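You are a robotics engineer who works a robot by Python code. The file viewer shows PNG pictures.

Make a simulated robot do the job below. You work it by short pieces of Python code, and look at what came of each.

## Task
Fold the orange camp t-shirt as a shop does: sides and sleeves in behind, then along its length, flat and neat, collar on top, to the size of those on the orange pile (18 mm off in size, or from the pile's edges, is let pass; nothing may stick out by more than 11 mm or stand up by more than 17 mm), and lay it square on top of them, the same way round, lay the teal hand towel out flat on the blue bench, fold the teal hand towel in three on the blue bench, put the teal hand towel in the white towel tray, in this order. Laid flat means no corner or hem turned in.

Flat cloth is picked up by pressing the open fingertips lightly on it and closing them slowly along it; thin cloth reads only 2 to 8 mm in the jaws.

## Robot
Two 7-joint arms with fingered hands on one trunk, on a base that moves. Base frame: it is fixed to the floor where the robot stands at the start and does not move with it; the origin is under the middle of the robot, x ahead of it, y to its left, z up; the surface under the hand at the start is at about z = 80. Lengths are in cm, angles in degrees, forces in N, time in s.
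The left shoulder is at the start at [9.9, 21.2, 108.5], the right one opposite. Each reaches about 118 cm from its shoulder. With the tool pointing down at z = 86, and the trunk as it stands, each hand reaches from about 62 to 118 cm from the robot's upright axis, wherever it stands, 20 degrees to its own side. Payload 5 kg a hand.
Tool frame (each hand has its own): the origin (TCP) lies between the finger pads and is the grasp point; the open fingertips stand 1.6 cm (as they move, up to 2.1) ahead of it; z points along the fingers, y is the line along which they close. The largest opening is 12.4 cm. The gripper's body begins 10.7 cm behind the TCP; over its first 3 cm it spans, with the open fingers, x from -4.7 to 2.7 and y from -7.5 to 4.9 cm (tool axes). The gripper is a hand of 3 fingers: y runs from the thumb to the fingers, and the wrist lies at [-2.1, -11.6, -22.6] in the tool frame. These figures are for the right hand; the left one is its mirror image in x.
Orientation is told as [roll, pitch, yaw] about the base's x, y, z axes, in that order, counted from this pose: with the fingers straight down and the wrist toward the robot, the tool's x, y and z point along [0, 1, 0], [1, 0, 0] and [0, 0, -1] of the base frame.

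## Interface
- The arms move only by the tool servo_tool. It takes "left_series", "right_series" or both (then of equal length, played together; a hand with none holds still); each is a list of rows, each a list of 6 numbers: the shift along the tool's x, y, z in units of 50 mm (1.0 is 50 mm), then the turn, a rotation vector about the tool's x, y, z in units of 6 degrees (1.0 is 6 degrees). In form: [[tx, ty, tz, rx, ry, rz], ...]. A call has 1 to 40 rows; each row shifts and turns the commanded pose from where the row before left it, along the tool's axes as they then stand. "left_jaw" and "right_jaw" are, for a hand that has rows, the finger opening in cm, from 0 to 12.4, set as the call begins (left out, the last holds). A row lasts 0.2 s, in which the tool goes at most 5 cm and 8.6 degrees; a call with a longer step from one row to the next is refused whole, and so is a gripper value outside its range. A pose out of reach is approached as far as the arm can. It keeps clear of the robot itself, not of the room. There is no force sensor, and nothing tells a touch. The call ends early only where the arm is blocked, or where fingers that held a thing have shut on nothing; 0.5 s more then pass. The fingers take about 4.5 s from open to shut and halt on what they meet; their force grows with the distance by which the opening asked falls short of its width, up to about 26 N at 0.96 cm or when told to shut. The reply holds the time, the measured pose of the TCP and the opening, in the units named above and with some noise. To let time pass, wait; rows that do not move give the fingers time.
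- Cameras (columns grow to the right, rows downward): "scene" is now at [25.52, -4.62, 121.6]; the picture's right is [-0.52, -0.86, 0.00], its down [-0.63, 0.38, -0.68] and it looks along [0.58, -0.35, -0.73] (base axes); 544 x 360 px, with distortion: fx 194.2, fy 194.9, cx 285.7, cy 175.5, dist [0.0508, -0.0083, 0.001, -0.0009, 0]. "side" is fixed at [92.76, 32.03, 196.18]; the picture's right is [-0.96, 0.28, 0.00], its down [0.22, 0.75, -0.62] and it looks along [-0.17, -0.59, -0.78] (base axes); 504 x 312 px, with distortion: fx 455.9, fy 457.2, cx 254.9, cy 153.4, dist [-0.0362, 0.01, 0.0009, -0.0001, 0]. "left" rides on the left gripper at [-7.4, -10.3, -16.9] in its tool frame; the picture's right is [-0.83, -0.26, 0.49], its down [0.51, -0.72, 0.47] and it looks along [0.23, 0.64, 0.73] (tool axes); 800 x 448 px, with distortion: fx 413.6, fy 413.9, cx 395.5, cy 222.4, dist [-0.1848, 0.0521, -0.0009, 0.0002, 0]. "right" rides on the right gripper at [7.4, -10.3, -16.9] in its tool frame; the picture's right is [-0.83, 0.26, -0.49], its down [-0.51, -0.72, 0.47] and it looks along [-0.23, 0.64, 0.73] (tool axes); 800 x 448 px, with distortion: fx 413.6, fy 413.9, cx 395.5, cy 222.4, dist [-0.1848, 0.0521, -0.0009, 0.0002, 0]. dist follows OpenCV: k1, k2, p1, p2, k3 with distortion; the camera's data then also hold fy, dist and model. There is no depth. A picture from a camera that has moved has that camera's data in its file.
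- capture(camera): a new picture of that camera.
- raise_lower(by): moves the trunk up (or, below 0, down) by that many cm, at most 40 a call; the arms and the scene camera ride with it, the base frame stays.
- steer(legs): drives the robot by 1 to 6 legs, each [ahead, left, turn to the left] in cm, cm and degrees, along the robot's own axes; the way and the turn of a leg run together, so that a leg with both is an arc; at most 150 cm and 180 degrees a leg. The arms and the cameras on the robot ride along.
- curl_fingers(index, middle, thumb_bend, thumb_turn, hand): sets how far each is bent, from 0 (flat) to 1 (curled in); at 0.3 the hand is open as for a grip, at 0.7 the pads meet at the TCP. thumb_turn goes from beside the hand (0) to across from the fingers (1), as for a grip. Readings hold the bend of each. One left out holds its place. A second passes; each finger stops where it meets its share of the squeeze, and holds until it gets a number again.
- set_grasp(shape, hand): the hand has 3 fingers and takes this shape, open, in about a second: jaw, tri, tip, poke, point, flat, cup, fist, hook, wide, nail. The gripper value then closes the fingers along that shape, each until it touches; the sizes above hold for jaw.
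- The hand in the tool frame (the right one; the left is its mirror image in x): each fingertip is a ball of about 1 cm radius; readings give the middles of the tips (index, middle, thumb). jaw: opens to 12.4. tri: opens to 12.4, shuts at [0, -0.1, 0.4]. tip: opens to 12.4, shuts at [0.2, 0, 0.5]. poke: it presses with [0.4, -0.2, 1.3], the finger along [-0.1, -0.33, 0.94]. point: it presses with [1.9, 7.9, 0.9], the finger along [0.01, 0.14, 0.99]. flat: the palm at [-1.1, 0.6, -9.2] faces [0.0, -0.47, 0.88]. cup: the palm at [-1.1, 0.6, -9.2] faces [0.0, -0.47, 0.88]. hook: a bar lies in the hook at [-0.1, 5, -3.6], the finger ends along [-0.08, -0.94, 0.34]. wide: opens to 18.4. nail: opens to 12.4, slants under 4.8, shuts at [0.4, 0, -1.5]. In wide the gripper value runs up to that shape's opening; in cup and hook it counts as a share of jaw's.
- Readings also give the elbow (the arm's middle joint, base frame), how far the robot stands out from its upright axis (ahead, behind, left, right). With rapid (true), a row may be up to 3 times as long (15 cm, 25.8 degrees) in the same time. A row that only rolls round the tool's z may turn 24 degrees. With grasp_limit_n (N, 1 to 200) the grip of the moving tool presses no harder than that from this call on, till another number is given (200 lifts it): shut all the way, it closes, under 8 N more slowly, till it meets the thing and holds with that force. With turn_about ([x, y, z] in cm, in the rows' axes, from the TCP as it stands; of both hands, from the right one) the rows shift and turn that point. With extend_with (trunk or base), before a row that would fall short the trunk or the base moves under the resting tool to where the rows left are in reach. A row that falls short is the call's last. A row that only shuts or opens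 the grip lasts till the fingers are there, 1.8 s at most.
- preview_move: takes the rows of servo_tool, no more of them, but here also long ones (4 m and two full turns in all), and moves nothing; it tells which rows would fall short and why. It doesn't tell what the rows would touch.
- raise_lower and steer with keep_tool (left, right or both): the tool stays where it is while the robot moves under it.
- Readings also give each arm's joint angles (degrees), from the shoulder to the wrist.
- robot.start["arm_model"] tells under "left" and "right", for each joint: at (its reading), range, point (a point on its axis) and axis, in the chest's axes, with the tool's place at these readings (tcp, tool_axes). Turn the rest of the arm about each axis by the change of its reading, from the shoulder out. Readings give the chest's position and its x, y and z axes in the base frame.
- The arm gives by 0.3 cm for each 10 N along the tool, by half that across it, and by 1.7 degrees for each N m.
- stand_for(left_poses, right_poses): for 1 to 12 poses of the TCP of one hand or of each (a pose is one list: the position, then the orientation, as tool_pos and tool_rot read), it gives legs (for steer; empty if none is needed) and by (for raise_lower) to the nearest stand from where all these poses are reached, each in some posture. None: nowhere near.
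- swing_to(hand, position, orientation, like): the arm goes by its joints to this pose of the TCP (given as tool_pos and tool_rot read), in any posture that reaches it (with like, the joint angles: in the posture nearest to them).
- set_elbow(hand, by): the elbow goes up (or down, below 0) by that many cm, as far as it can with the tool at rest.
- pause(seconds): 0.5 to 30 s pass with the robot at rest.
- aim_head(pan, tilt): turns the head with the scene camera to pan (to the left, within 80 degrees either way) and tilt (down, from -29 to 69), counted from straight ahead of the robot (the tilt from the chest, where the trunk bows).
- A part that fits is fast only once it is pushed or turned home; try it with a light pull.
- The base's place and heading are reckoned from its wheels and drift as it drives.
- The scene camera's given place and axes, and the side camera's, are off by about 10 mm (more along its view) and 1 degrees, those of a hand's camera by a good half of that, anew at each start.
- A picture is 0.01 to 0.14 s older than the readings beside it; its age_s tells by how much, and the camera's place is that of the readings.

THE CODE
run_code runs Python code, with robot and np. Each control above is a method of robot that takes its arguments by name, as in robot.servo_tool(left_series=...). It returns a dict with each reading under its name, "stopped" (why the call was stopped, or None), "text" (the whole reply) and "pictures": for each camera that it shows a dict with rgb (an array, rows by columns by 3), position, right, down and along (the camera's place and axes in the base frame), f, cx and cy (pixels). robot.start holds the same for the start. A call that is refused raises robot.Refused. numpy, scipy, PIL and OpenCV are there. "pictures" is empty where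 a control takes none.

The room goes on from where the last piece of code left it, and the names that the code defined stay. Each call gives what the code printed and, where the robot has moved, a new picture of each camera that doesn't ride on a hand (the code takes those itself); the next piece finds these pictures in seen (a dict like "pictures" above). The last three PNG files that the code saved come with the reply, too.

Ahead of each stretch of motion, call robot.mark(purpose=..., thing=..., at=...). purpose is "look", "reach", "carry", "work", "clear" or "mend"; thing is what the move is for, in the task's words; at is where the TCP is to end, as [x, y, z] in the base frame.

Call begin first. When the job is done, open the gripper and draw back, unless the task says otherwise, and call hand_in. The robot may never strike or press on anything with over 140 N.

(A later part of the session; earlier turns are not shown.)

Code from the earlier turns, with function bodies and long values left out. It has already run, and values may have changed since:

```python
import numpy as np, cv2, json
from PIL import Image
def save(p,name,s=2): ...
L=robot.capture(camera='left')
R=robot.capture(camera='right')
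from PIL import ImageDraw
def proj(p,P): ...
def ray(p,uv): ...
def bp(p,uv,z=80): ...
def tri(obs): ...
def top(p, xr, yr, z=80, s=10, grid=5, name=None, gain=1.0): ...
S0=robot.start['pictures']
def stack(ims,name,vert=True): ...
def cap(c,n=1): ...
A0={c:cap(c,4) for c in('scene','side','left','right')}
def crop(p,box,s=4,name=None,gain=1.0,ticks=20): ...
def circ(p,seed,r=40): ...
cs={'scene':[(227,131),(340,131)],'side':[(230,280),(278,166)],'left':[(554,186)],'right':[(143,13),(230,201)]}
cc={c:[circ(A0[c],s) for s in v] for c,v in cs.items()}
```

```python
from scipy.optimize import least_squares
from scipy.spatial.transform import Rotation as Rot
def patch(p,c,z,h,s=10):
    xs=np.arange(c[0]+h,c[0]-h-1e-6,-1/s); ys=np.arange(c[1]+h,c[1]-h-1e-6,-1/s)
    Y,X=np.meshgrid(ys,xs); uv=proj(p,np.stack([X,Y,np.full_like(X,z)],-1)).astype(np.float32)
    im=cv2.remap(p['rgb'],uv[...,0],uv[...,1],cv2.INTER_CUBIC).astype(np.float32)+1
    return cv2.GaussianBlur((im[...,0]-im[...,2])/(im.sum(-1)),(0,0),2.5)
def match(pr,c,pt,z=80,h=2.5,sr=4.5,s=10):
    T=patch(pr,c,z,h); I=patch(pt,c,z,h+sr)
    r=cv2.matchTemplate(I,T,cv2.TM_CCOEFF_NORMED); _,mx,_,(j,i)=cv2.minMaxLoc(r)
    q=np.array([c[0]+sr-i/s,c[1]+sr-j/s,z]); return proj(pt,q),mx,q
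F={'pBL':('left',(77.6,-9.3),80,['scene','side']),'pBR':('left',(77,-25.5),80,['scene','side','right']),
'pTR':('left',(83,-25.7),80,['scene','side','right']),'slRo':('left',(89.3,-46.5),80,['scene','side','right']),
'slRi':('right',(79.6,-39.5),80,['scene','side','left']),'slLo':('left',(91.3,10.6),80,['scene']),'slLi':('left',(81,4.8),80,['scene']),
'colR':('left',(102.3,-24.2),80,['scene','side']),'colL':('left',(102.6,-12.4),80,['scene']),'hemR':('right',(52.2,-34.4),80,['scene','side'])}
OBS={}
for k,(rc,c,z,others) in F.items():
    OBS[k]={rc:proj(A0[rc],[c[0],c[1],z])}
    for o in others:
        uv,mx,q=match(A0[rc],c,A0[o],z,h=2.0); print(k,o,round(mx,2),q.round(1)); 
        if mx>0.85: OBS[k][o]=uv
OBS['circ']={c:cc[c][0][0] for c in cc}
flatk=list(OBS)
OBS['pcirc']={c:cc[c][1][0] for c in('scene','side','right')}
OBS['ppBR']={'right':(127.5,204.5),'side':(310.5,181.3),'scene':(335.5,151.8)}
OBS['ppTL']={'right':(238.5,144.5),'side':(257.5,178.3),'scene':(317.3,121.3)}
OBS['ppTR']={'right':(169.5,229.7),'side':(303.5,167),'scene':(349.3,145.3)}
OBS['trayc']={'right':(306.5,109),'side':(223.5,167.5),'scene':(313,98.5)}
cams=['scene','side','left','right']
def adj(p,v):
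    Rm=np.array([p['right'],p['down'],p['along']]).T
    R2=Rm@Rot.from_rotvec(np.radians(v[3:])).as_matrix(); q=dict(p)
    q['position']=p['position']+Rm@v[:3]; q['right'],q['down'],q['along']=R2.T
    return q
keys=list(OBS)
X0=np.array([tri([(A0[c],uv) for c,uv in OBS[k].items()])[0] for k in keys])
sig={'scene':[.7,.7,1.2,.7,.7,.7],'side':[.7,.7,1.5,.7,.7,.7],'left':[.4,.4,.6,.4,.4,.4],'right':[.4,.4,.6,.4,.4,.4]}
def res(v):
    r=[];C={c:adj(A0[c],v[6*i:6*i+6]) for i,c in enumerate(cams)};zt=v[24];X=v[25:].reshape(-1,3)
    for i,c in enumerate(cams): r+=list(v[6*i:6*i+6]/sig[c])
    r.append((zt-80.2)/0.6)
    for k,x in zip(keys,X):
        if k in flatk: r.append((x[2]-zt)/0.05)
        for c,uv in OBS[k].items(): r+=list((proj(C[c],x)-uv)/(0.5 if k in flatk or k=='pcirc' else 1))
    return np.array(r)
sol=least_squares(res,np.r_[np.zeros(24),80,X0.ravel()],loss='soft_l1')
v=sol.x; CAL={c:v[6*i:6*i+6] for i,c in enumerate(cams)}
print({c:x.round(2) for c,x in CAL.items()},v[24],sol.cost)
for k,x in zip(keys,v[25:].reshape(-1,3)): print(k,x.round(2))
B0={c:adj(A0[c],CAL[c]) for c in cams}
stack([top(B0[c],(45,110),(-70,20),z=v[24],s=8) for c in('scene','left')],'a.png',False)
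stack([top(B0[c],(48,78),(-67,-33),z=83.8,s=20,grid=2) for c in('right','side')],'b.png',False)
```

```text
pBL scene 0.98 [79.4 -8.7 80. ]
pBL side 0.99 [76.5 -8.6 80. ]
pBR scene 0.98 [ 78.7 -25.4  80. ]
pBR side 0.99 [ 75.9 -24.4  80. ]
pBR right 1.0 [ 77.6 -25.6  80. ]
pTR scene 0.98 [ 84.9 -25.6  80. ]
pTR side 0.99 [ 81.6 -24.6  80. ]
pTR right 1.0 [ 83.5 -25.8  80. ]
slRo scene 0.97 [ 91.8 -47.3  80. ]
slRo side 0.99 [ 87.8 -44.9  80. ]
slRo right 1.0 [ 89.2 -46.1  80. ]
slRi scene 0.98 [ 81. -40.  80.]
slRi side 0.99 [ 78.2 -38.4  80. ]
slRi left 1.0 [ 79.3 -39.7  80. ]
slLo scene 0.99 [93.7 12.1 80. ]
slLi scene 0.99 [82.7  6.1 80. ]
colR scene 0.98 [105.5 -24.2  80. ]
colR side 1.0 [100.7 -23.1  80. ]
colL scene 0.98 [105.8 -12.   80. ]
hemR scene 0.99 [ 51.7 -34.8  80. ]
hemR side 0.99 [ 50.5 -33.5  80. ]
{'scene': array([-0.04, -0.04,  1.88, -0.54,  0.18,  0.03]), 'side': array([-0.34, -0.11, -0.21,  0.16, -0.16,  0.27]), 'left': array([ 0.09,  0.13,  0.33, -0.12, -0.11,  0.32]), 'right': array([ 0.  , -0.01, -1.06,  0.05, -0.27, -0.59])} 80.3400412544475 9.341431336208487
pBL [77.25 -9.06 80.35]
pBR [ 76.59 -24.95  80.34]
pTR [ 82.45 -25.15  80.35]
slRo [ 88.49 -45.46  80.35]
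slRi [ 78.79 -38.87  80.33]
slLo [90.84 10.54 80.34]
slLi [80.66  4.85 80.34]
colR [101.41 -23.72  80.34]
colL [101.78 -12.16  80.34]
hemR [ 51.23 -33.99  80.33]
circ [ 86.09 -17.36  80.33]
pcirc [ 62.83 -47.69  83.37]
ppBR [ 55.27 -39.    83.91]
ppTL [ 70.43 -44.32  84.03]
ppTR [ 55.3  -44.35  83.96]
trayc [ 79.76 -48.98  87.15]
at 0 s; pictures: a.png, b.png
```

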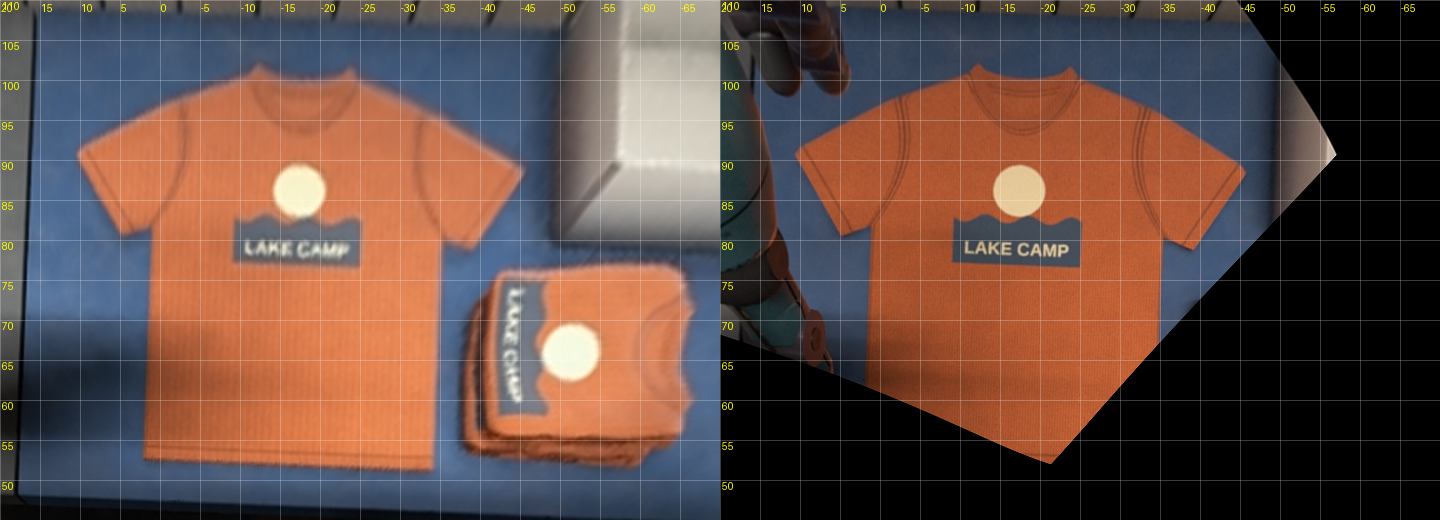

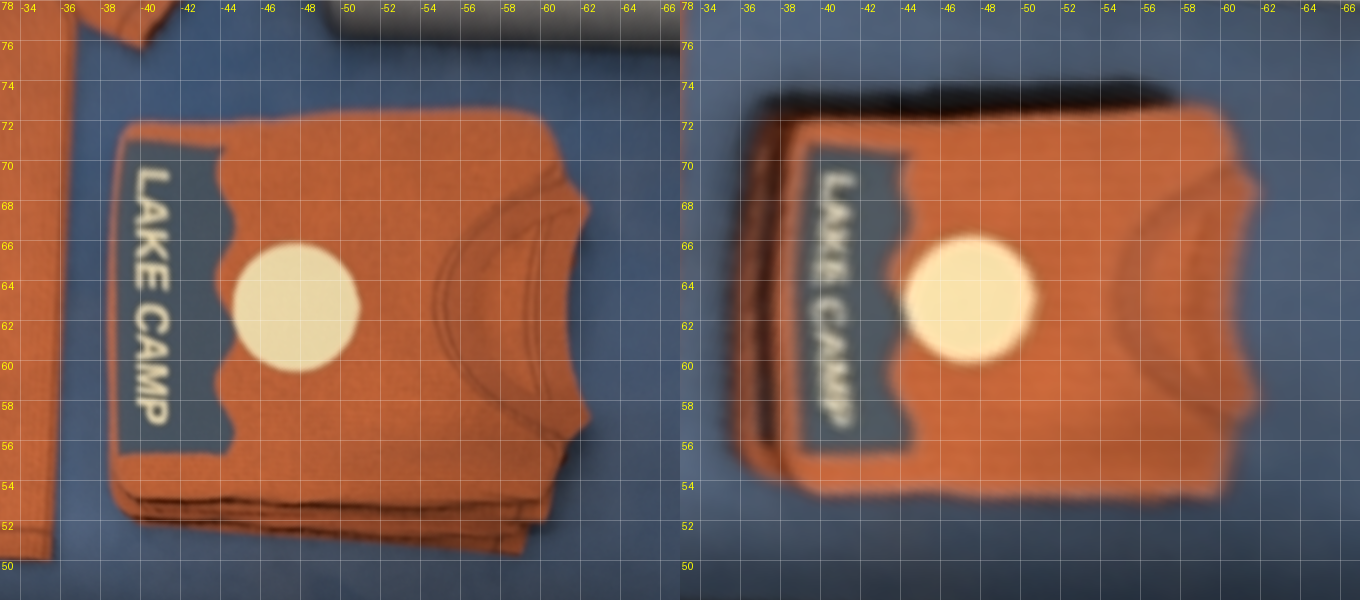

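```python
R0=np.array([[0,1,0],[1,0,0],[0,0,-1.]]).T
def rpy2R(r): return Rot.from_euler('xyz',r,degrees=True).as_matrix()@R0
def R2rpy(R): return Rot.from_matrix(R@R0.T).as_euler('xyz',degrees=True)
def Rax(ax,deg):
    ax=np.array(ax,float); return Rot.from_rotvec(ax/np.linalg.norm(ax)*np.radians(deg)).as_matrix()
def ori(yaw,tilt=0,side=0):
    # tilt>0: hand leans toward the fingers' side (tool +y); side: about tool y
    return rpy2R([0,0,yaw])@Rax([1,0,0],tilt)@Rax([0,1,0],side)
print(ori(0,30)[:,2])
ST=dict(robot.start)
def pose(h,st=None):
    st=st or ST; return np.array(st[h+'_tool_pos'],float),rpy2R(st[h+'_tool_rot'])
CMD={h:pose(h) for h in('left','right')}
def rows_from(p0,seq):
    out=[];p,R=p0
    for q,Q in seq:
        out.append([float(x) for x in np.r_[R.T@(np.array(q)-p)/5,np.degrees(Rot.from_matrix(R.T@Q).as_rotvec())/6]]);p,R=np.array(q,float),Q
    return out
AM=robot.start['arm_model']
def fk(h,q):
    m=AM[h];T=np.eye(4);pts=[]
    for i in range(7):
        a=np.array(m['axis'][i]);c=np.array(m['point'][i]);pts.append(T[:3,:3]@c+T[:3,3])
        Rm=Rax(a,q[i]-m['at'][i]);Ti=np.eye(4);Ti[:3,:3]=Rm;Ti[:3,3]=c-Rm@c;T=T@Ti
    return T[:3,:3]@np.array(m['tcp'])+T[:3,3],T[:3,:3]@np.array(m['tool_axes']).T,pts
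print(np.array(ST['chest position'])+np.array(ST['chest axes']).T@fk('left',ST['left_joint angles'])[0])
print('yellow corner',bp(B0['side'],[1310/3,65/3],80), bp(B0['side'],[1500/3,290/3],80))
print('bench',bp(B0['side'],[[277,46],[123,71]],80), bp(B0['scene'],[[110,126.5],[100,310],[497,116.5],[371,65]],80))
print('wall foot',bp(B0['side'],[[330,150],[455,128]],0))
def P6(p,R): return [float(x) for x in np.r_[p,R2rpy(R)]]
for yl in(-7,-26):
  for nm,(far,yf,near,yn) in {'Lfar':('left',-90,'right',90),'Rfar':('right',90,'left',-90),'Lfar-same':('left',-90,'right',-90),'Rfar-same':('right',90,'left',90)}.items():
    d={far:[P6([96.5,yl,z],ori(yf)) for z in(82,121)]+[P6([96.5,yl+(-20 if yl>-10 else 20),102],ori(yf))],
       near:[P6([54,yl,z],ori(yn)) for z in(82,121)]+[P6([54,yl+(-20 if yl>-10 else 20),102],ori(yn))]}
    r=robot.stand_for(left_poses=d['left'],right_poses=d['right']); print(yl,nm,r['text'])
```

```text
[-0.5        0.        -0.8660254]
[ 66.09589986  -3.06420114 108.07646932]
yellow corner [[ -26.94579429 -103.29390717   80.        ]] [[-25.56340892 -56.56492451  80.        ]]
bench [[  43.49137287 -107.0296658    80.        ]
 [ 104.60400697 -109.92788207   80.        ]] [[ 108.78676601   15.84420433   80.        ]
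 [  48.10016077   17.75872897   80.        ]
 [  42.95057414 -105.54334152   80.        ]
 [ 104.17444981 -107.68454428   80.        ]]
wall foot [[   9.47661447 -108.29067691    0.        ]
 [ -66.1621821  -102.74193175    0.        ]]
-7 Lfar legs: [[22.5, 0.0, 0.0], [0.0, 0.0, -15.0]]
by: 20.0
-7 Rfar legs: [[22.5, 7.5, 0.0]]
by: 10.0
-7 Lfar-same legs: [[22.5, -22.5, 0.0]]
by: 10.0
-7 Rfar-same legs: [[22.5, 0.0, 0.0]]
by: 10.0
-26 Lfar legs: [[22.5, 0.0, 0.0], [0.0, 0.0, -30.0]]
by: 0.0
-26 Rfar legs: [[22.5, 0.0, 0.0], [0.0, 0.0, 15.0]]
by: 10.0
-26 Lfar-same legs: [[22.5, -30.0, 0.0]]
by: 20.0
-26 Rfar-same legs: [[22.5, -7.5, 0.0]]
by: 10.0
at 0 s; pictures: scene, side
```

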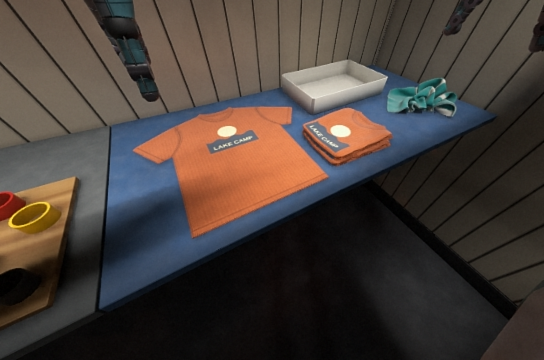

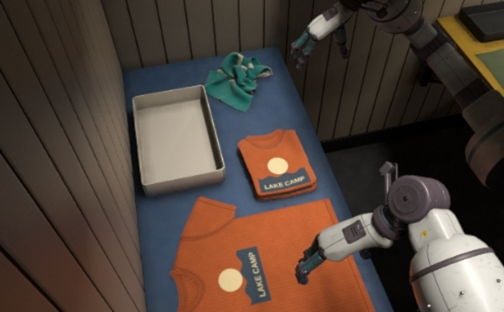

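```python
def chestT(stand,dz=0):
    Rz=Rax([0,0,1],stand[2]); return np.array([stand[0],stand[1],0])+Rz@np.array([8.29,0.3,109.69+dz]),Rz@np.array(robot.start['chest axes']).T
class Arm:
    def __init__(s,h):
        m=AM[h]; s.at=np.array(m['at']); s.ax=np.array(m['axis']); s.ax/=np.linalg.norm(s.ax,axis=1,keepdims=True); s.pt=np.array(m['point']); s.rg=np.array(m['range']); s.tcp=np.array(m['tcp'])
        u,_,vt=np.linalg.svd(np.array(m['tool_axes']).T); s.R=u@vt
        s.K=[np.array([[0,-a[2],a[1]],[a[2],0,-a[0]],[-a[1],a[0],0]]) for a in s.ax]
    def f(s,q):
        R=np.eye(3);t=np.zeros(3);P=[];A=[]
        for i in range(7):
            P.append(R@s.pt[i]+t);A.append(R@s.ax[i]);th=np.radians(q[i]-s.at[i]);K=s.K[i]
            Rm=np.eye(3)+np.sin(th)*K+(1-np.cos(th))*K@K; t=t+R@(s.pt[i]-Rm@s.pt[i]);R=R@Rm
        return R@s.tcp+t,R@s.R,np.array(P),np.array(A)
    def ik(s,p,Q,q0,it=60,g=0.3):
        q=np.array(q0,float);mid=s.rg.mean(1);hr=(s.rg[:,1]-s.rg[:,0])/2
        for k in range(it):
            t,R,P,A=s.f(q); e=np.r_[p-t,30*Rot.from_matrix(Q@R.T).as_rotvec()]
            J=np.vstack([np.cross(A,t-P).T,30*A.T]); Ji=J.T@np.linalg.inv(J@J.T+1*np.eye(6))
            n=np.linalg.svd(J)[2][-1]; gr=-((q-mid)/hr)**5*g
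            dq=Ji@e+(n*(n@gr) if k<it-8 else 0); m=np.abs(dq).max()
            if m>0.3: dq*=0.3/m
            q=np.clip(q+np.degrees(dq),s.rg[:,0],s.rg[:,1])
        t,R,P,A=s.f(q); return q,np.linalg.norm(p-t)+np.degrees(Rot.from_matrix(Q@R.T).magnitude())/3,P
ARM={h:Arm(h) for h in('left','right')}
def chain(h,poses,stand,dz=0,q0=None,it=40):
    c,Rc=chestT(stand,dz); q=q0 if q0 is not None else ST[h+'_joint angles']; out=[]
    for p,Q in poses:
        q,e,P=ARM[h].ik(Rc.T@(np.array(p,float)-c),Rc.T@Q,q,it); mg=np.minimum(q-ARM[h].rg[:,0],ARM[h].rg[:,1]-q)
        out.append((q.round(0),round(e,1),round(mg.min()),(c+Rc@P[3]).round(0)))
    return out
def pair(mid,rot,half=21.3,tilt=0):
    d=Rax([0,0,1],rot)@np.array([1.,0,0]); Q=ori(90+rot,tilt)
    return (np.array(mid)-half*d,Q),(np.array(mid)+half*d,Q)
seq=[pair([75,-26.5,82],-2.4),pair([73,-23,102],-25),pair([68,-15,118],-60),pair([64,-9,121],-90),pair([82,-9,101],-90),pair([64,-9,82.5],-90,tilt=-25)]
for stand in[(8,0,0),(8,-15,0),(10,-25,0),(8,-25,15),(5,-30,20),(12,-15,10)]:
    print(stand)
    for i,h in enumerate(('left','right')):
        o=chain(h,[s[i] for s in seq],stand); print(' ',h,[(x[1],x[2]) for x in o],o[0][0],o[0][3],o[3][0],o[3][3])
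```

```text
(8, 0, 0)
  left [(np.float64(6.6), 0), (np.float64(0.0), 2), (np.float64(0.0), 1), (np.float64(0.0), 9), (np.float64(0.0), 26), (np.float64(11.3), 0)] [ 170.  -23. -122.   96.  139.  -80.  172.] [ 50.  -0. 137.] [ 153.   48.  -68.  124.   92. -106.   75.] [ 48.  55. 125.]
  right [(np.float64(0.0), 10), (np.float64(0.0), 20), (np.float64(0.0), 32), (np.float64(0.0), 21), (np.float64(0.0), 27), (np.float64(10.1), 0)] [-50. 137.  77.  63. 133. -70. -77.] [ 56. -51. 110.] [ 26. 114.  50. 123. 103. -81.  50.] [ 24. -64. 130.]
(8, -15, 0)
  left [(np.float64(8.6), 0), (np.float64(0.0), 3), (np.float64(0.5), 0), (np.float64(0.0), 9), (np.float64(0.0), 28), (np.float64(12.5), 0)] [ 170.  -19. -128.  116.  135.  -69.  172.] [ 52. -11. 138.] [ 146.   65.  -60.  124.   92. -106.   58.] [ 39.  48. 118.]
  right [(np.float64(0.0), 2), (np.float64(0.0), 12), (np.float64(0.0), 21), (np.float64(0.0), 18), (np.float64(0.0), 15), (np.float64(13.6), 0)] [-51. 145.  79.  68. 129. -63. -65.] [ 59. -60. 110.] [ 13. 129.  64. 124. 105. -79.  67.] [ 32. -71. 138.]
(10, -25, 0)
  left [(np.float64(12.6), 0), (np.float64(0.0), 2), (np.float64(2.2), 0), (np.float64(0.0), 9), (np.float64(0.0), 29), (np.float64(7.5), 0)] [ 170.  -11. -132.  130.  129.  -62.  172.] [ 55. -15. 139.] [ 139.   75.  -52.  122.   93. -106.   45.] [ 34.  42. 114.]
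  right [(np.float64(5.9), 0), (np.float64(0.0), 6), (np.float64(0.0), 13), (np.float64(0.0), 8), (np.float64(0.0), 6), (np.float64(10.2), 0)] [-51. 147.  80.  73. 125. -58. -55.] [ 62. -69. 110.] [  8. 139.  74. 124. 105. -80.  79.] [ 39. -75. 142.]
(8, -25, 15)
  left [(np.float64(4.4), 0), (np.float64(0.0), 7), (np.float64(0.0), 5), (np.float64(0.0), 17), (np.float64(0.0), 34), (np.float64(0.0), 3)] [ 170.  -17. -122.  119.  123.  -73.  172.] [ 49.  -9. 138.] [142.  56. -62. 115.  90. -98.  44.] [ 29.  42. 118.]
  right [(np.float64(0.0), 16), (np.float64(0.0), 25), (np.float64(0.0), 29), (np.float64(0.0), 16), (np.float64(0.0), 21), (np.float64(17.7), 0)] [-45. 131.  71.  80. 129. -54. -56.] [ 64. -67. 113.] [ 24. 128.  55. 128. 106. -84.  79.] [ 40. -75. 139.]
(5, -30, 20)
  left [(np.float64(2.7), 0), (np.float64(0.0), 8), (np.float64(0.0), 9), (np.float64(0.0), 21), (np.float64(0.0), 37), (np.float64(0.0), 12)] [ 160.  -10. -118.  118.  110.  -85.  172.] [ 48.  -3. 133.] [141.  51. -63. 106.  88. -94.  36.] [ 24.  37. 118.]
  right [(np.float64(0.0), 17), (np.float64(0.0), 26), (np.float64(0.0), 28), (np.float64(0.0), 17), (np.float64(0.0), 21), (np.float64(12.1), 0)] [-45. 130.  71.  76. 129. -54. -55.] [ 64. -67. 112.] [ 22. 130.  54. 125. 104. -85.  82.] [ 43. -76. 140.]
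(12, -15, 10)
  left [(np.float64(7.9), 0), (np.float64(0.0), 3), (np.float64(0.0), 2), (np.float64(0.0), 13), (np.float64(0.0), 28), (np.float64(13.2), 0)] [ 170.  -23. -118.  115.  133.  -71.  172.] [ 53.  -8. 137.] [ 147.   56.  -62.  124.   94. -102.   59.] [ 38.  50. 121.]
  right [(np.float64(0.0), 20), (np.float64(0.0), 29), (np.float64(0.0), 28), (np.float64(0.0), 12), (np.float64(0.0), 17), (np.float64(29.2), 0)] [-43. 127.  69.  85. 130. -56. -61.] [ 62. -64. 113.] [ 36. 121.  47. 132. 109. -83.  69.] [ 35. -72. 136.]
at 0 s; pictures: none, as the robot has not moved
```

```python
import itertools,time
def pr(y,z,tilt=0,yl=-90,yr=-90): return (np.array([96.5,y-1,z]),ori(yl,tilt)),(np.array([54,y+1,z]),ori(yr,tilt))
def pr2(mid,rot,tilt=0,half=8.5):
    d=Rax([0,0,1],rot)@np.array([0,1.,0]); Q=ori(rot,tilt); return (np.array(mid)+half*d,Q),(np.array(mid)-half*d,Q)
seq1=[pr(-7,92),pr(-7,82),pr(-7,102),pr(-7,121),pr(-26,102),pr(-7,83,-20)]
seq2=[pr2([76,-16,92],0),pr2([76,-16,82],0),pr2([76,-16,108],0),pr2([70,-40,112],-45),pr2([62.5,-63,110],-90),pr2([62.5,-40,88],-90,-20)]
t0=time.time();res_=[]
for x,y,hd,dz in itertools.product((0,8,16),(5,20,35),(-30,-45,-60),(0,12)):
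    e=0;mg=[]
    for i,h in enumerate(('left','right')):
        o=chain(h,[s[i] for s in seq1],(x,y,hd),dz,it=25); e+=sum(a[1] for a in o); mg.append([a[2] for a in o])
    res_.append((round(e,1),-np.min(mg),x,y,hd,dz,mg))
res_.sort(key=lambda r:(r[0]>0.5,r[0] if r[0]>0.5 else r[1]))
for r in res_[:14]: print(r)
print(time.time()-t0)
```

```text
(np.float64(5.8), np.int64(0), 16, 35, -30, 0, [[47, 50, 37, 26, 18, 55], [4, 4, 4, 2, 17, 0]])
(np.float64(7.0), np.int64(0), 16, 35, -30, 12, [[52, 50, 44, 33, 22, 53], [4, 3, 4, 3, 14, 0]])
(np.float64(51.8), np.int64(0), 16, 35, -45, 0, [[48, 53, 37, 24, 39, 52], [0, 0, 0, 0, 5, 0]])
(np.float64(54.5), np.int64(0), 0, 35, -30, 0, [[23, 24, 10, 0, 17, 40], [0, 0, 0, 0, 6, 0]])
(np.float64(54.6), np.int64(0), 16, 20, -30, 0, [[46, 50, 36, 24, 38, 50], [0, 0, 0, 0, 7, 0]])
(np.float64(56.8), np.int64(0), 16, 35, -45, 12, [[58, 62, 46, 32, 46, 57], [0, 0, 0, 0, 5, 0]])
(np.float64(57.1), np.int64(0), 16, 20, -30, 12, [[54, 57, 44, 31, 45, 54], [0, 0, 0, 0, 5, 0]])
(np.float64(79.0), np.int64(0), 8, 20, -30, 0, [[43, 47, 34, 22, 36, 56], [0, 0, 0, 0, 2, 0]])
(np.float64(84.5), np.int64(0), 8, 20, -30, 12, [[52, 55, 41, 29, 39, 60], [0, 0, 0, 0, 3, 0]])
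(np.float64(92.5), np.int64(0), 8, 35, -45, 0, [[46, 50, 35, 22, 22, 61], [0, 0, 0, 0, 0, 0]])
(np.float64(97.6), np.int64(0), 8, 35, -45, 12, [[55, 58, 43, 30, 31, 66], [0, 0, 0, 0, 0, 0]])
(np.float64(126.8), np.int64(0), 16, 20, -45, 0, [[45, 45, 36, 20, 37, 42], [0, 0, 0, 0, 0, 0]])
(np.float64(129.7), np.int64(0), 16, 5, -30, 0, [[45, 45, 34, 20, 37, 43], [0, 0, 0, 0, 0, 0]])
(np.float64(137.4), np.int64(0), 16, 20, -45, 12, [[45, 48, 45, 30, 45, 47], [0, 0, 0, 0, 0, 0]])
3.232618570327759
at 0 s; pictures: none, as the robot has not moved
```

```python
def pr(y,z,tilt=0): return (np.array([96.5,y-1,z]),ori(-90,tilt)),(np.array([54,y+1,z]),ori(90,-tilt))
seq1=[pr(-7,92),pr(-7,82),pr(-7,102),pr(-7,121),pr(-26,102),pr(-7,83,-20)]
seq1b=[pr(-26,92),pr(-26,82),pr(-22,102),pr(-20,121),pr(-1,102),pr(-20,83,20)]
def search(seq,xs,ys,hds,dzs,n=8):
    res_=[]
    for x,y,hd,dz in itertools.product(xs,ys,hds,dzs):
        e=0;mg=[]
        for i,h in enumerate(('left','right')):
            o=chain(h,[s[i] for s in seq],(x,y,hd),dz,it=30); e+=sum(a[1] for a in o); mg.append([a[2] for a in o])
        res_.append((float(round(e,1)),-int(np.min(mg)),x,y,hd,dz,mg))
    res_.sort(key=lambda r:(r[0]>0.5,r[0] if r[0]>0.5 else r[1]))
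    for r in res_[:n]: print(r)
search(seq1,(0,6,12),(-15,0,15),(0,-15,-30,-45),(0,12))
print()
search(seq1b,(0,6,12),(-15,0,15),(0,-15,-30,-45),(0,12))
print('right far')
def prr(y,z,tilt=0): return (np.array([54,y+1,z]),ori(-90,tilt)),(np.array([96.5,y-1,z]),ori(90,-tilt))
seq1c=[prr(-26,92),prr(-26,82),prr(-22,102),prr(-20,121),prr(-1,102),prr(-20,83,20)]
search(seq1c,(0,6,12),(-15,-30,-45),(0,15,30,45),(0,12))
for y in (-40,-20,0,20,40):
  for x in (50,65,80,95):
    s=''
    for yaw in(-180,-135,-90,-45,0,45,90):
        o=chain('left',[([70,10,95],ori(yaw/2)),([x,y,82],ori(yaw))],(0,0,0))[-1]; s+='%4s'%(o[2] if o[1]<.5 else '-')
    print(x,y,s)
```

```text
(0.0, -8, 6, 15, -15, 12, [[44, 42, 38, 28, 16, 43], [17, 16, 16, 21, 27, 8]])
(0.0, -8, 12, 15, -15, 12, [[49, 47, 40, 30, 25, 49], [8, 12, 8, 16, 20, 9]])
(0.0, -7, 6, 0, 0, 0, [[35, 35, 28, 16, 7, 37], [7, 7, 11, 19, 15, 9]])
(0.0, -7, 6, 0, 0, 12, [[36, 33, 34, 24, 12, 35], [7, 11, 7, 15, 11, 7]])
(0.0, -6, 12, 15, -15, 0, [[42, 45, 34, 23, 23, 51], [8, 8, 12, 17, 23, 6]])
(2.6, 0, 12, 0, 0, 0, [[38, 41, 31, 20, 19, 43], [0, 0, 3, 19, 8, 1]])
(2.6, 0, 12, 0, 0, 12, [[42, 40, 37, 27, 21, 42], [0, 3, 0, 8, 3, 4]])
(2.6, 0, 12, 15, -30, 0, [[44, 48, 34, 22, 36, 54], [8, 6, 8, 4, 22, 0]])

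(0.0, -11, 12, 15, -15, 0, [[26, 26, 28, 22, 32, 23], [20, 20, 20, 14, 11, 18]])
(0.0, -7, 12, 15, -15, 12, [[26, 24, 31, 29, 39, 22], [20, 23, 16, 21, 7, 17]])
(0.0, -3, 12, 0, 0, 0, [[21, 21, 24, 17, 29, 20], [4, 3, 6, 16, 5, 5]])
(0.1, -2, 6, 0, 0, 12, [[12, 7, 18, 14, 32, 2], [11, 15, 9, 17, 8, 18]])
(0.0, -2, 12, 15, -30, 0, [[44, 48, 35, 24, 33, 33], [22, 21, 20, 13, 2, 17]])
(0.0, -1, 12, 15, -30, 12, [[50, 48, 42, 31, 41, 39], [21, 18, 20, 17, 1, 12]])
(0.0, 0, 12, 0, 0, 12, [[22, 20, 26, 24, 35, 18], [4, 7, 1, 10, 0, 11]])
(0.0, 0, 12, 0, -15, 0, [[42, 44, 34, 22, 30, 33], [10, 10, 12, 17, 0, 11]])
right far
(0.0, -25, 12, -30, 45, 0, [[25, 25, 28, 25, 27, 25], [44, 45, 41, 29, 31, 32]])
(0.0, -17, 6, -30, 45, 0, [[23, 24, 25, 21, 26, 22], [45, 42, 42, 27, 28, 17]])
(0.0, -15, 12, -45, 45, 0, [[26, 25, 30, 19, 20, 25], [43, 42, 37, 27, 15, 24]])
(0.0, -14, 12, -15, 30, 0, [[23, 23, 24, 24, 19, 22], [39, 37, 37, 26, 25, 14]])
(0.0, -12, 6, -45, 45, 0, [[35, 35, 29, 18, 19, 34], [39, 36, 34, 23, 12, 18]])
(0.0, -11, 6, -15, 30, 0, [[22, 23, 25, 22, 28, 21], [34, 31, 35, 23, 21, 11]])
(0.0, -11, 12, -30, 30, 0, [[16, 16, 19, 25, 24, 16], [36, 34, 31, 22, 11, 19]])
(0.0, -11, 12, -45, 45, 12, [[26, 29, 27, 26, 26, 27], [42, 32, 39, 33, 17, 11]])
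50 -40    2  14  20  16   5   -   -
65 -40    -   8  18  18   9   -   -
80 -40    -   -   9  14   6   -   -
95 -40    -   -   -   -   -   -   -
50 -20   22  37  23  15  18  10   -
65 -20   13  31  41  33  23  13   0
80 -20    -  21  33  37  30  15   4
95 -20    -   -   7  26  23   8   -
50 0   21  24  11   0   -   8   -
65 0   13  28  33  21  17  12   -
80 0    3  20  41  44  32  16  10
95 0    -   -  34  46  40  21   7
50 20   14  21  11   -   -   -   -
65 20    9  22  33  19  11  11   7
80 20    2  15  36  43  34  17   8
95 20    -   -  28  51  46  24  10
50 40    3  18  24  12   0   -   -
65 40    2  13  35  30  18  16   2
80 40    -   7  27  53  40  25   8
95 40    -   -   7  46  53  32  14
at 0 s; pictures: none, as the robot has not moved
```

```python
def an(th): return np.array([np.cos(np.radians(th)),np.sin(np.radians(th)),0]),np.array([-np.sin(np.radians(th)),np.cos(np.radians(th)),0])
def g1(mid,th,tilt=0,half=21.3):
    a,n=an(th); mid=np.array(mid,float); return (mid-half*a,ori(-90+th,tilt)),(mid+half*a,ori(90+th,-tilt))
def g2(mid,th,tilt=0,half=8):
    a,n=an(th); mid=np.array(mid,float); return (mid+half*n,ori(th,-tilt)),(mid-half*n,ori(180+th,tilt))
def mkseq(th,C):
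    a,n=an(th);C=np.array([C[0],C[1],0.]);e=C-1.5*a-9*n;Z=np.array([0,0,1.])
    s1=[g1([75,-26.5,92],-2.4),g1([75,-26.5,82],-2.4),g1([73,-22,104],th/3),g1(e+121*Z,th),g1(e+19*n+102*Z,th),g1(e+83*Z,th,20)]
    s2=[g2(C+95*Z,th),g2(C+82*Z,th),g2(C+110*Z,th),g2([62.5,-62,110],-90),g2([62.5,-40,88],-90,20)]
    return s1,s2
def headclear(h,p,Q,el,stand,dz):
    hc=np.array([stand[0],stand[1],dz])+Rax([0,0,1],stand[2])@np.array([20,0,124.]); w=p+Q@np.array([2.1 if h=='left' else -2.1,-11.6,-22.6])
    pts=np.r_[np.linspace(el,w,8),np.linspace(w,p,5)]; return np.linalg.norm(pts-hc,axis=1).min()
def search(seq,xs,ys,hds,dzs,n=5):
    res_=[]
    for x,y,hd,dz in itertools.product(xs,ys,hds,dzs):
        e=0;mg=[];hc=[]
        for i,h in enumerate(('left','right')):
            o=chain(h,[s[i] for s in seq],(x,y,hd),dz,it=30); e+=sum(a[1] for a in o); mg.append([a[2] for a in o])
            hc.append(round(min(headclear(h,*s[i],a[3],(x,y,hd),dz) for s,a in zip(seq,o))))
        res_.append((float(round(e,1)),-int(np.min(mg)),x,y,hd,dz,mg,hc))
    res_.sort(key=lambda r:(r[0]>0.5,r[0] if r[0]>0.5 else r[1]))
    for r in res_[:n]: print(r)
for th,C in((-30,(77,-12)),(-45,(78,-12)),(-60,(81,-14))):
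    s1,s2=mkseq(th,C); print(th)
    search(s1,(0,5,10),(-10,-20,-30),(0,15),(0,12)); print()
    search(s2,(-5,0,5,10),(-10,-20,-30),(-15,0,15),(0,12),4)
```

```text
-30
(0.0, -16, 10, -10, 15, 0, [[22, 21, 21, 21, 22, 16], [29, 26, 30, 31, 19, 32]], [24, 59])
(0.0, -15, 5, -10, 15, 0, [[28, 28, 27, 19, 20, 22], [23, 21, 25, 27, 15, 26]], [29, 58])
(0.0, -15, 10, -10, 15, 12, [[22, 25, 17, 26, 28, 18], [25, 17, 31, 37, 20, 15]], [27, 60])
(0.0, -11, 5, -10, 15, 12, [[28, 31, 23, 26, 26, 25], [20, 13, 27, 33, 16, 11]], [32, 60])
(0.0, -11, 10, -20, 15, 12, [[15, 18, 12, 23, 23, 13], [21, 16, 24, 30, 11, 16]], [28, 57])

(0.0, -3, 10, -10, 0, 12, [[25, 28, 27, 3, 39], [6, 3, 6, 14, 5]], [36, 48])
(0.0, -2, 5, -30, 15, 0, [[43, 42, 33, 5, 37], [4, 4, 2, 15, 2]], [35, 39])
(0.0, -2, 5, -30, 15, 12, [[42, 46, 40, 8, 38], [4, 2, 4, 15, 3]], [38, 44])
(0.0, -1, 10, -10, 0, 0, [[26, 25, 30, 1, 38], [6, 6, 4, 6, 5]], [32, 44])
-45
(0.0, -17, 10, -10, 15, 12, [[22, 25, 17, 20, 19, 19], [25, 17, 34, 37, 24, 30]], [30, 60])
(0.0, -13, 5, -10, 15, 12, [[28, 31, 24, 18, 17, 26], [20, 13, 29, 39, 20, 30]], [34, 61])
(0.0, -13, 10, -10, 15, 0, [[22, 21, 22, 13, 13, 17], [29, 26, 32, 37, 24, 26]], [26, 60])
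(0.0, -13, 10, -20, 15, 12, [[15, 18, 13, 15, 15, 16], [21, 16, 26, 34, 16, 26]], [31, 56])
(0.0, -12, 5, -20, 15, 12, [[22, 25, 20, 14, 13, 23], [17, 12, 22, 31, 12, 25]], [36, 58])

(0.0, -3, 5, -30, 15, 12, [[51, 55, 40, 8, 38], [6, 4, 7, 15, 3]], [38, 44])
(0.0, -3, 10, -10, 0, 12, [[32, 36, 34, 3, 39], [9, 6, 9, 14, 5]], [36, 48])
(0.0, -2, 0, -30, 15, 12, [[53, 52, 40, 5, 34], [4, 2, 4, 21, 10]], [37, 47])
(0.0, -2, 5, -30, 15, 0, [[45, 50, 33, 5, 37], [7, 6, 4, 15, 2]], [35, 39])
-60
(0.0, -10, 10, -10, 15, 12, [[22, 25, 19, 11, 10, 27], [25, 17, 36, 30, 28, 23]], [31, 59])
(0.0, -7, 5, -10, 15, 12, [[28, 31, 26, 8, 7, 32], [20, 13, 31, 38, 25, 29]], [36, 61])
(0.0, -6, 10, -20, 15, 12, [[15, 18, 15, 6, 6, 25], [21, 16, 28, 27, 20, 18]], [33, 53])
(0.0, -5, 10, -10, 0, 12, [[13, 17, 10, 12, 11, 18], [7, 5, 15, 28, 9, 26]], [31, 54])
(0.0, -4, 5, -20, 15, 12, [[22, 25, 22, 5, 4, 30], [17, 12, 25, 35, 17, 25]], [37, 56])

(0.0, -5, 0, -30, 15, 12, [[44, 42, 36, 5, 34], [7, 5, 7, 21, 10]], [37, 47])
(0.0, -3, 5, -30, 15, 12, [[49, 48, 37, 8, 38], [9, 7, 10, 15, 3]], [38, 44])
(0.0, -3, 10, -10, 0, 12, [[44, 48, 40, 3, 39], [11, 9, 12, 14, 5]], [36, 48])
(0.0, -2, 0, -30, 15, 0, [[40, 43, 29, 2, 34], [7, 7, 4, 17, 9]], [33, 43])
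at 0 s; pictures: none, as the robot has not moved
```

```python
def g2b(mid,th,tilt=0,half=8):
    a,n=an(th); mid=np.array(mid,float); return (mid-half*n,ori(th,-tilt)),(mid+half*n,ori(180+th,tilt))
Z=np.array([0,0,1.])
for th,C in((-30,(77,-12,0)),(-45,(78,-12,0))):
  for g in(g2,g2b):
    C=np.array(C,float); print(th,g.__name__)
    s2=[g(C+95*Z,th),g(C+82*Z,th),g(C+110*Z,th),g([62.5,-62,110],-90),g([62.5,-40,88],-90,20)]
    search(s2,(-8,0,8),(-10,-20,-30,-40),(-15,0,15),(0,10),4)
s1,s2=mkseq(-45,(78,-12))
for i,h in enumerate(('left','right')):
    for o in chain(h,[s[i] for s in s1],(8,-10,15),8): print(h,o)
    for o in chain(h,[s[i] for s in s2],(0,-30,15),8): print(h,o)
```

```text
-30 g2
(0.0, -2, 8, -10, 0, 10, [[28, 31, 31, 2, 38], [5, 3, 4, 14, 8]], [35, 48])
(0.5, 0, 0, -30, 15, 10, [[51, 54, 39, 4, 34], [1, 0, 1, 22, 9]], [36, 46])
(0.4, 0, 8, -10, 0, 0, [[29, 28, 30, 0, 37], [5, 4, 3, 7, 7]], [31, 45])
(1.9, 0, 8, -30, 15, 0, [[38, 37, 33, 7, 39], [6, 5, 3, 14, 0]], [35, 36])
-30 g2b
(13.7, 0, 8, -20, 15, 10, [[27, 29, 29, 0, 25], [0, 0, 0, 18, 21]], [31, 53])
(15.5, 0, 8, -20, 15, 0, [[28, 27, 32, 0, 22], [0, 0, 0, 11, 21]], [30, 52])
(18.0, 0, 8, -10, 15, 0, [[33, 32, 31, 0, 24], [7, 7, 5, 1, 24]], [28, 54])
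(18.2, 0, 8, -10, 15, 10, [[32, 35, 34, 0, 25], [7, 5, 7, 9, 24]], [30, 55])
-45 g2
(0.0, -2, 0, -30, 15, 10, [[51, 52, 38, 4, 34], [4, 2, 4, 22, 9]], [36, 46])
(0.0, -2, 8, -10, 0, 10, [[35, 38, 38, 2, 38], [8, 5, 7, 14, 8]], [35, 48])
(0.0, -1, 0, -30, 15, 0, [[44, 50, 33, 2, 34], [4, 4, 1, 17, 9]], [33, 43])
(0.4, 0, 8, -10, 0, 0, [[37, 36, 33, 0, 37], [8, 7, 6, 7, 7]], [31, 45])
-45 g2b
(1.2, 0, 8, -20, 15, 10, [[28, 31, 31, 0, 25], [1, 0, 0, 18, 21]], [31, 53])
(3.8, 0, 8, -20, 15, 0, [[29, 28, 34, 0, 22], [1, 1, 0, 11, 21]], [30, 53])
(18.0, 0, 8, -10, 15, 0, [[33, 33, 35, 0, 24], [11, 10, 8, 1, 24]], [28, 55])
(18.2, 0, 8, -10, 15, 10, [[32, 35, 35, 0, 25], [11, 9, 10, 9, 24]], [31, 56])
left (array([113.,   9., -82., 120.,  80., -65.,   2.]), np.float64(0.0), 24, array([ 56.,  29., 106.]))
left (array([102.,  10., -85., 118.,  70., -65.,  -3.]), np.float64(0.0), 26, array([53., 29., 97.]))
left (array([118.,  17., -69., 123., 103., -74., -14.]), np.float64(0.0), 21, array([ 54.,  36., 111.]))
left (array([129.,  22., -58., 107., 136., -98., -50.]), np.float64(0.0), 17, array([ 52.,  40., 121.]))
left (array([124.,  33., -77.,  95., 126., -99., -82.]), np.float64(0.0), 16, array([ 46.,  47., 116.]))
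left (array([116.,  26., -91., 123.,  93., -80., -54.]), np.float64(0.0), 21, array([ 50.,  42., 108.]))
left (array([113.,  30., -69.,  83.,  84., -67., -11.]), np.float64(0.0), 48, array([ 39.,  25., 108.]))
left (array([102.,  29., -66.,  81.,  77., -62., -16.]), np.float64(0.0), 52, array([ 38.,  23., 100.]))
left (array([122.,  27., -63.,  79.,  88., -78., -10.]), np.float64(0.0), 37, array([ 41.,  23., 115.]))
left (array([130., -19., -73.,  61., 101., -72., -25.]), np.float64(0.0), 4, array([ 51., -13., 121.]))
left (array([ 97.,  11., -64.,  88.,  96., -62., -43.]), np.float64(0.0), 34, array([43., 10., 95.]))
right (array([-41., 120.,  67.,  78., 133., -62., -67.]), np.float64(0.0), 25, array([ 59., -59., 121.]))
right (array([-48., 122.,  65.,  76., 136., -55., -74.]), np.float64(0.0), 18, array([ 60., -58., 118.]))
right (array([-28., 115.,  66.,  88., 126., -63., -45.]), np.float64(0.0), 32, array([ 55., -62., 125.]))
right (array([ -1., 107.,  60., 102., 110., -71.,  -2.]), np.float64(0.0), 40, array([ 46., -68., 129.]))
right (array([-26., 124.,  60.,  91., 105., -47.,  -0.]), np.float64(0.0), 23, array([ 59., -57., 129.]))
right (array([-14.,  95.,  26., 113.,  96., -10., -13.]), np.float64(0.0), 31, array([ 42., -72., 118.]))
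right (array([-45., 143.,  78.,  88., 133., -73., -78.]), np.float64(0.0), 4, array([ 60., -63., 122.]))
right (array([-52., 144.,  73.,  86., 131., -65., -84.]), np.float64(0.0), 3, array([ 61., -61., 117.]))
right (array([-38., 144.,  85.,  85., 138., -83., -72.]), np.float64(0.0), 3, array([ 59., -62., 128.]))
right (array([ -7.,  78.,  72., 121., 126., -93., -44.]), np.float64(0.0), 22, array([ 24., -94., 111.]))
right (array([-16., 116.,  42., 135.,  96., -53., -13.]), np.float64(0.0), 9, array([ 45., -83., 128.]))
at 0 s; pictures: none, as the robot has not moved
```

```python
from scipy.spatial.transform import Slerp
from scipy.interpolate import PchipInterpolator
def upd(r,resync=False):
    global ST
    if 'left_tool_pos' in r: ST=r
    if resync:
        for h in('left','right'): CMD[h]=pose(h)
def show(r=None,j=False):
    r=r or ST
    print('t',r['t'],'stopped',r['stopped'])
    for h in('left','right'):
        p,R=pose(h,r); print(h,r[h+'_tool_pos'],r[h+'_tool_rot'],'w',r[h+'_grip_width'],'err',(p-CMD[h][0]).round(2),round(np.degrees(Rot.from_matrix(R@CMD[h][1].T).magnitude()),1),r[h+'_bend'],(r[h+'_joint angles'],r[h+'_elbow']) if j else '')
def sample(wps,n,ease=True,ts=None):
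    P=np.array([w[0] for w in wps],float); Rs=Rot.from_matrix(np.array([w[1] for w in wps]))
    if ts is None:
        d=np.maximum(np.linalg.norm(np.diff(P,axis=0),axis=1),np.degrees((Rs[1:]*Rs[:-1].inv()).magnitude())*0.55)+1e-6
        ts=np.r_[0,np.cumsum(d)]/d.sum()
    u=np.arange(1,n+1)/n
    if ease: u=0.45*u+0.55*(3*u**2-2*u**3)
    u=np.clip(u,0,1); ts=np.array(ts,float); ts=ts/ts[-1]
    f=PchipInterpolator(ts,P); S=Slerp(ts,Rs)
    return [(f(x),S(x).as_matrix()) for x in u]
def play(left=None,right=None,lj=None,rj=None,preview=False,**kw):
    a={}
    for h,s,j in(('left',left,lj),('right',right,rj)):
        if s is not None:
            a[h+'_series']=rows_from(CMD[h],s)
            if j is not None and not preview: a[h+'_jaw']=j
    if preview:
        r=robot.preview_move(**a); print(r['text']); return r
    r=robot.servo_tool(**a,**kw); upd(r)
    for h,s in(('left',left),('right',right)):
        if s is not None: CMD[h]=(np.array(s[-1][0],float),s[-1][1])
    if r['stopped']: print('STOPPED',r['stopped'],r['text'][:600]); upd(r,True)
    return r
def nrows(wps,v,w):
    P=np.array([x[0] for x in wps],float); Rs=Rot.from_matrix(np.array([x[1] for x in wps]))
    return int(np.ceil(np.maximum(np.linalg.norm(np.diff(P,axis=0),axis=1)/v,np.degrees((Rs[1:]*Rs[:-1].inv()).magnitude())/w).sum()))
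def go(left=None,right=None,v=3,w=5.5,n=None,ts=None,**kw):
    W={h:[CMD[h]]+list(s) for h,s in(('left',left),('right',right)) if s is not None}
    n=n or max(2,max(nrows(x,v,w) for x in W.values()))
    return play(**{h:sample(x,n,ts=ts) for h,x in W.items()},**kw)
def shot(c,n=2): return adj(cap(c,n),CAL[c])
robot.mark(purpose='reach',thing='orange camp t-shirt',at=[96.5,-27.4,82.4])
r=robot.steer(legs=[[6.6,-10.7,15]]); upd(r,True); print(r['text'])
```

```text
t: 1.8
left_tool_pos: [72.29, 4.4, 108.18]
left_tool_rot: [-0.2, -0.3, 14.8]
left_grip_width: 12.39
left_shape: jaw
left_bend: [0.3, 0.3, 0.3, 0.97]
left_fingertips: [[-0.86, 6.97, 0.32], [1.57, 7.26, 0.47], [-0.04, -7.23, 0.2]]
left_joint angles: [143.0, 30.4, -79.2, 116.9, 74.3, -97.8, 83.8]
left_elbow: [46.2, 44.39, 121.6]
right_tool_pos: [68.23, -57.78, 110.04]
right_tool_rot: [-0.1, -0.3, 14.8]
right_grip_width: 12.36
right_shape: jaw
right_bend: [0.3, 0.3, 0.3, 0.97]
right_fingertips: [[0.87, 7.1, 0.37], [-1.6, 7.21, 0.6], [0.04, -7.13, 0.25]]
right_joint angles: [-7.2, 73.8, 88.3, 115.8, 90.7, -97.7, 9.7]
right_elbow: [28.4, -74.61, 101.3]
trunk travel left (down, up): [-27.4, 29.0]
robot x, y, heading: [7.73, -9.29, 15.0]
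stands out: [76.0, 30.0, 50.0, 76.0]
chest position: [15.71, -7.4, 109.72]
chest axes: [[0.7804, 0.2069, -0.59], [-0.2567, 0.9665, -0.0006], [0.5701, 0.152, 0.8074]]
head pan, tilt: [-31.0, 47.2]
at 2 s; pictures: scene, side
```

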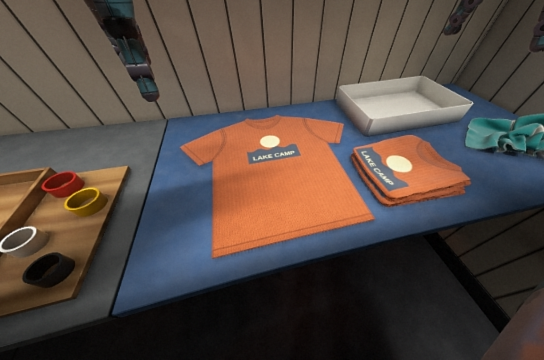

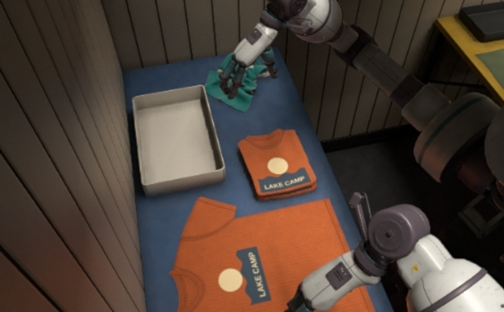

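```python
A1={c:cap(c,3) for c in cams}; B1={c:adj(A1[c],CAL[c]) for c in cams}
stack([top(B1[c],(45,110),(-70,20),z=80.3,s=8) for c in('scene','left')],'a.png',False)
stack([top(B1[c],(45,110),(-70,20),z=80.3,s=8) for c in('right','side')],'b.png',False)
FX={k:x for k,x in zip(keys,v[25:].reshape(-1,3))}
for k in flatk:
    s=k
    for c in('scene','left','right'):
        uv,mx,q=match(B0['scene'],FX[k][:2],B1[c],80.34,h=2.0,sr=2.5)
        if mx>.9: s+=' %s %s'%(c,(q-FX[k])[:2].round(1))
    print(s)
gl=(np.array([54,-25.8,90]),ori(-92.4)); gr=(np.array([96,-27.5,90]),ori(87.6))
go(left=[gl],right=[gr],preview=True)
```

```text
pBL scene [-0.1  0.1] left [-0.2  0.2] right [0.  0.3]
pBR scene [-0.1  0.1] left [-2.4 -1.5] right [-0.1  0.2]
pTR scene [-0.1  0.1] right [0.  0.2]
slRo scene [-0.2  0.2] right [-0.3  0.2]
slRi scene [0.  0.1] right [0.1 0. ]
slLo scene [0.  0.1] left [0.  0.2]
slLi scene [0.  0.1] left [0.1 0.1] right [ 0.6 -1.5]
colR scene [-0.2  0.2] left [-0.2  0.1] right [-0.1  0.1]
colL scene [-0.2  0.2] left [-0.2  0.3] right [-0.1  0.1]
hemR scene [0.  0.1] right [-0.8  0. ]
circ
every row is in reach
left fingertips at the last pose, as now bent (base frame): [[52.9, -32.9, 89.5], [55.4, -33.1, 89.4], [54.4, -18.6, 89.7]]
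right fingertips at the last pose, as now bent (base frame): [[95.5, -20.4, 89.5], [98.0, -20.4, 89.4], [95.8, -34.7, 89.7]]
at 2 s; pictures: scene, side, a.png, b.png
```

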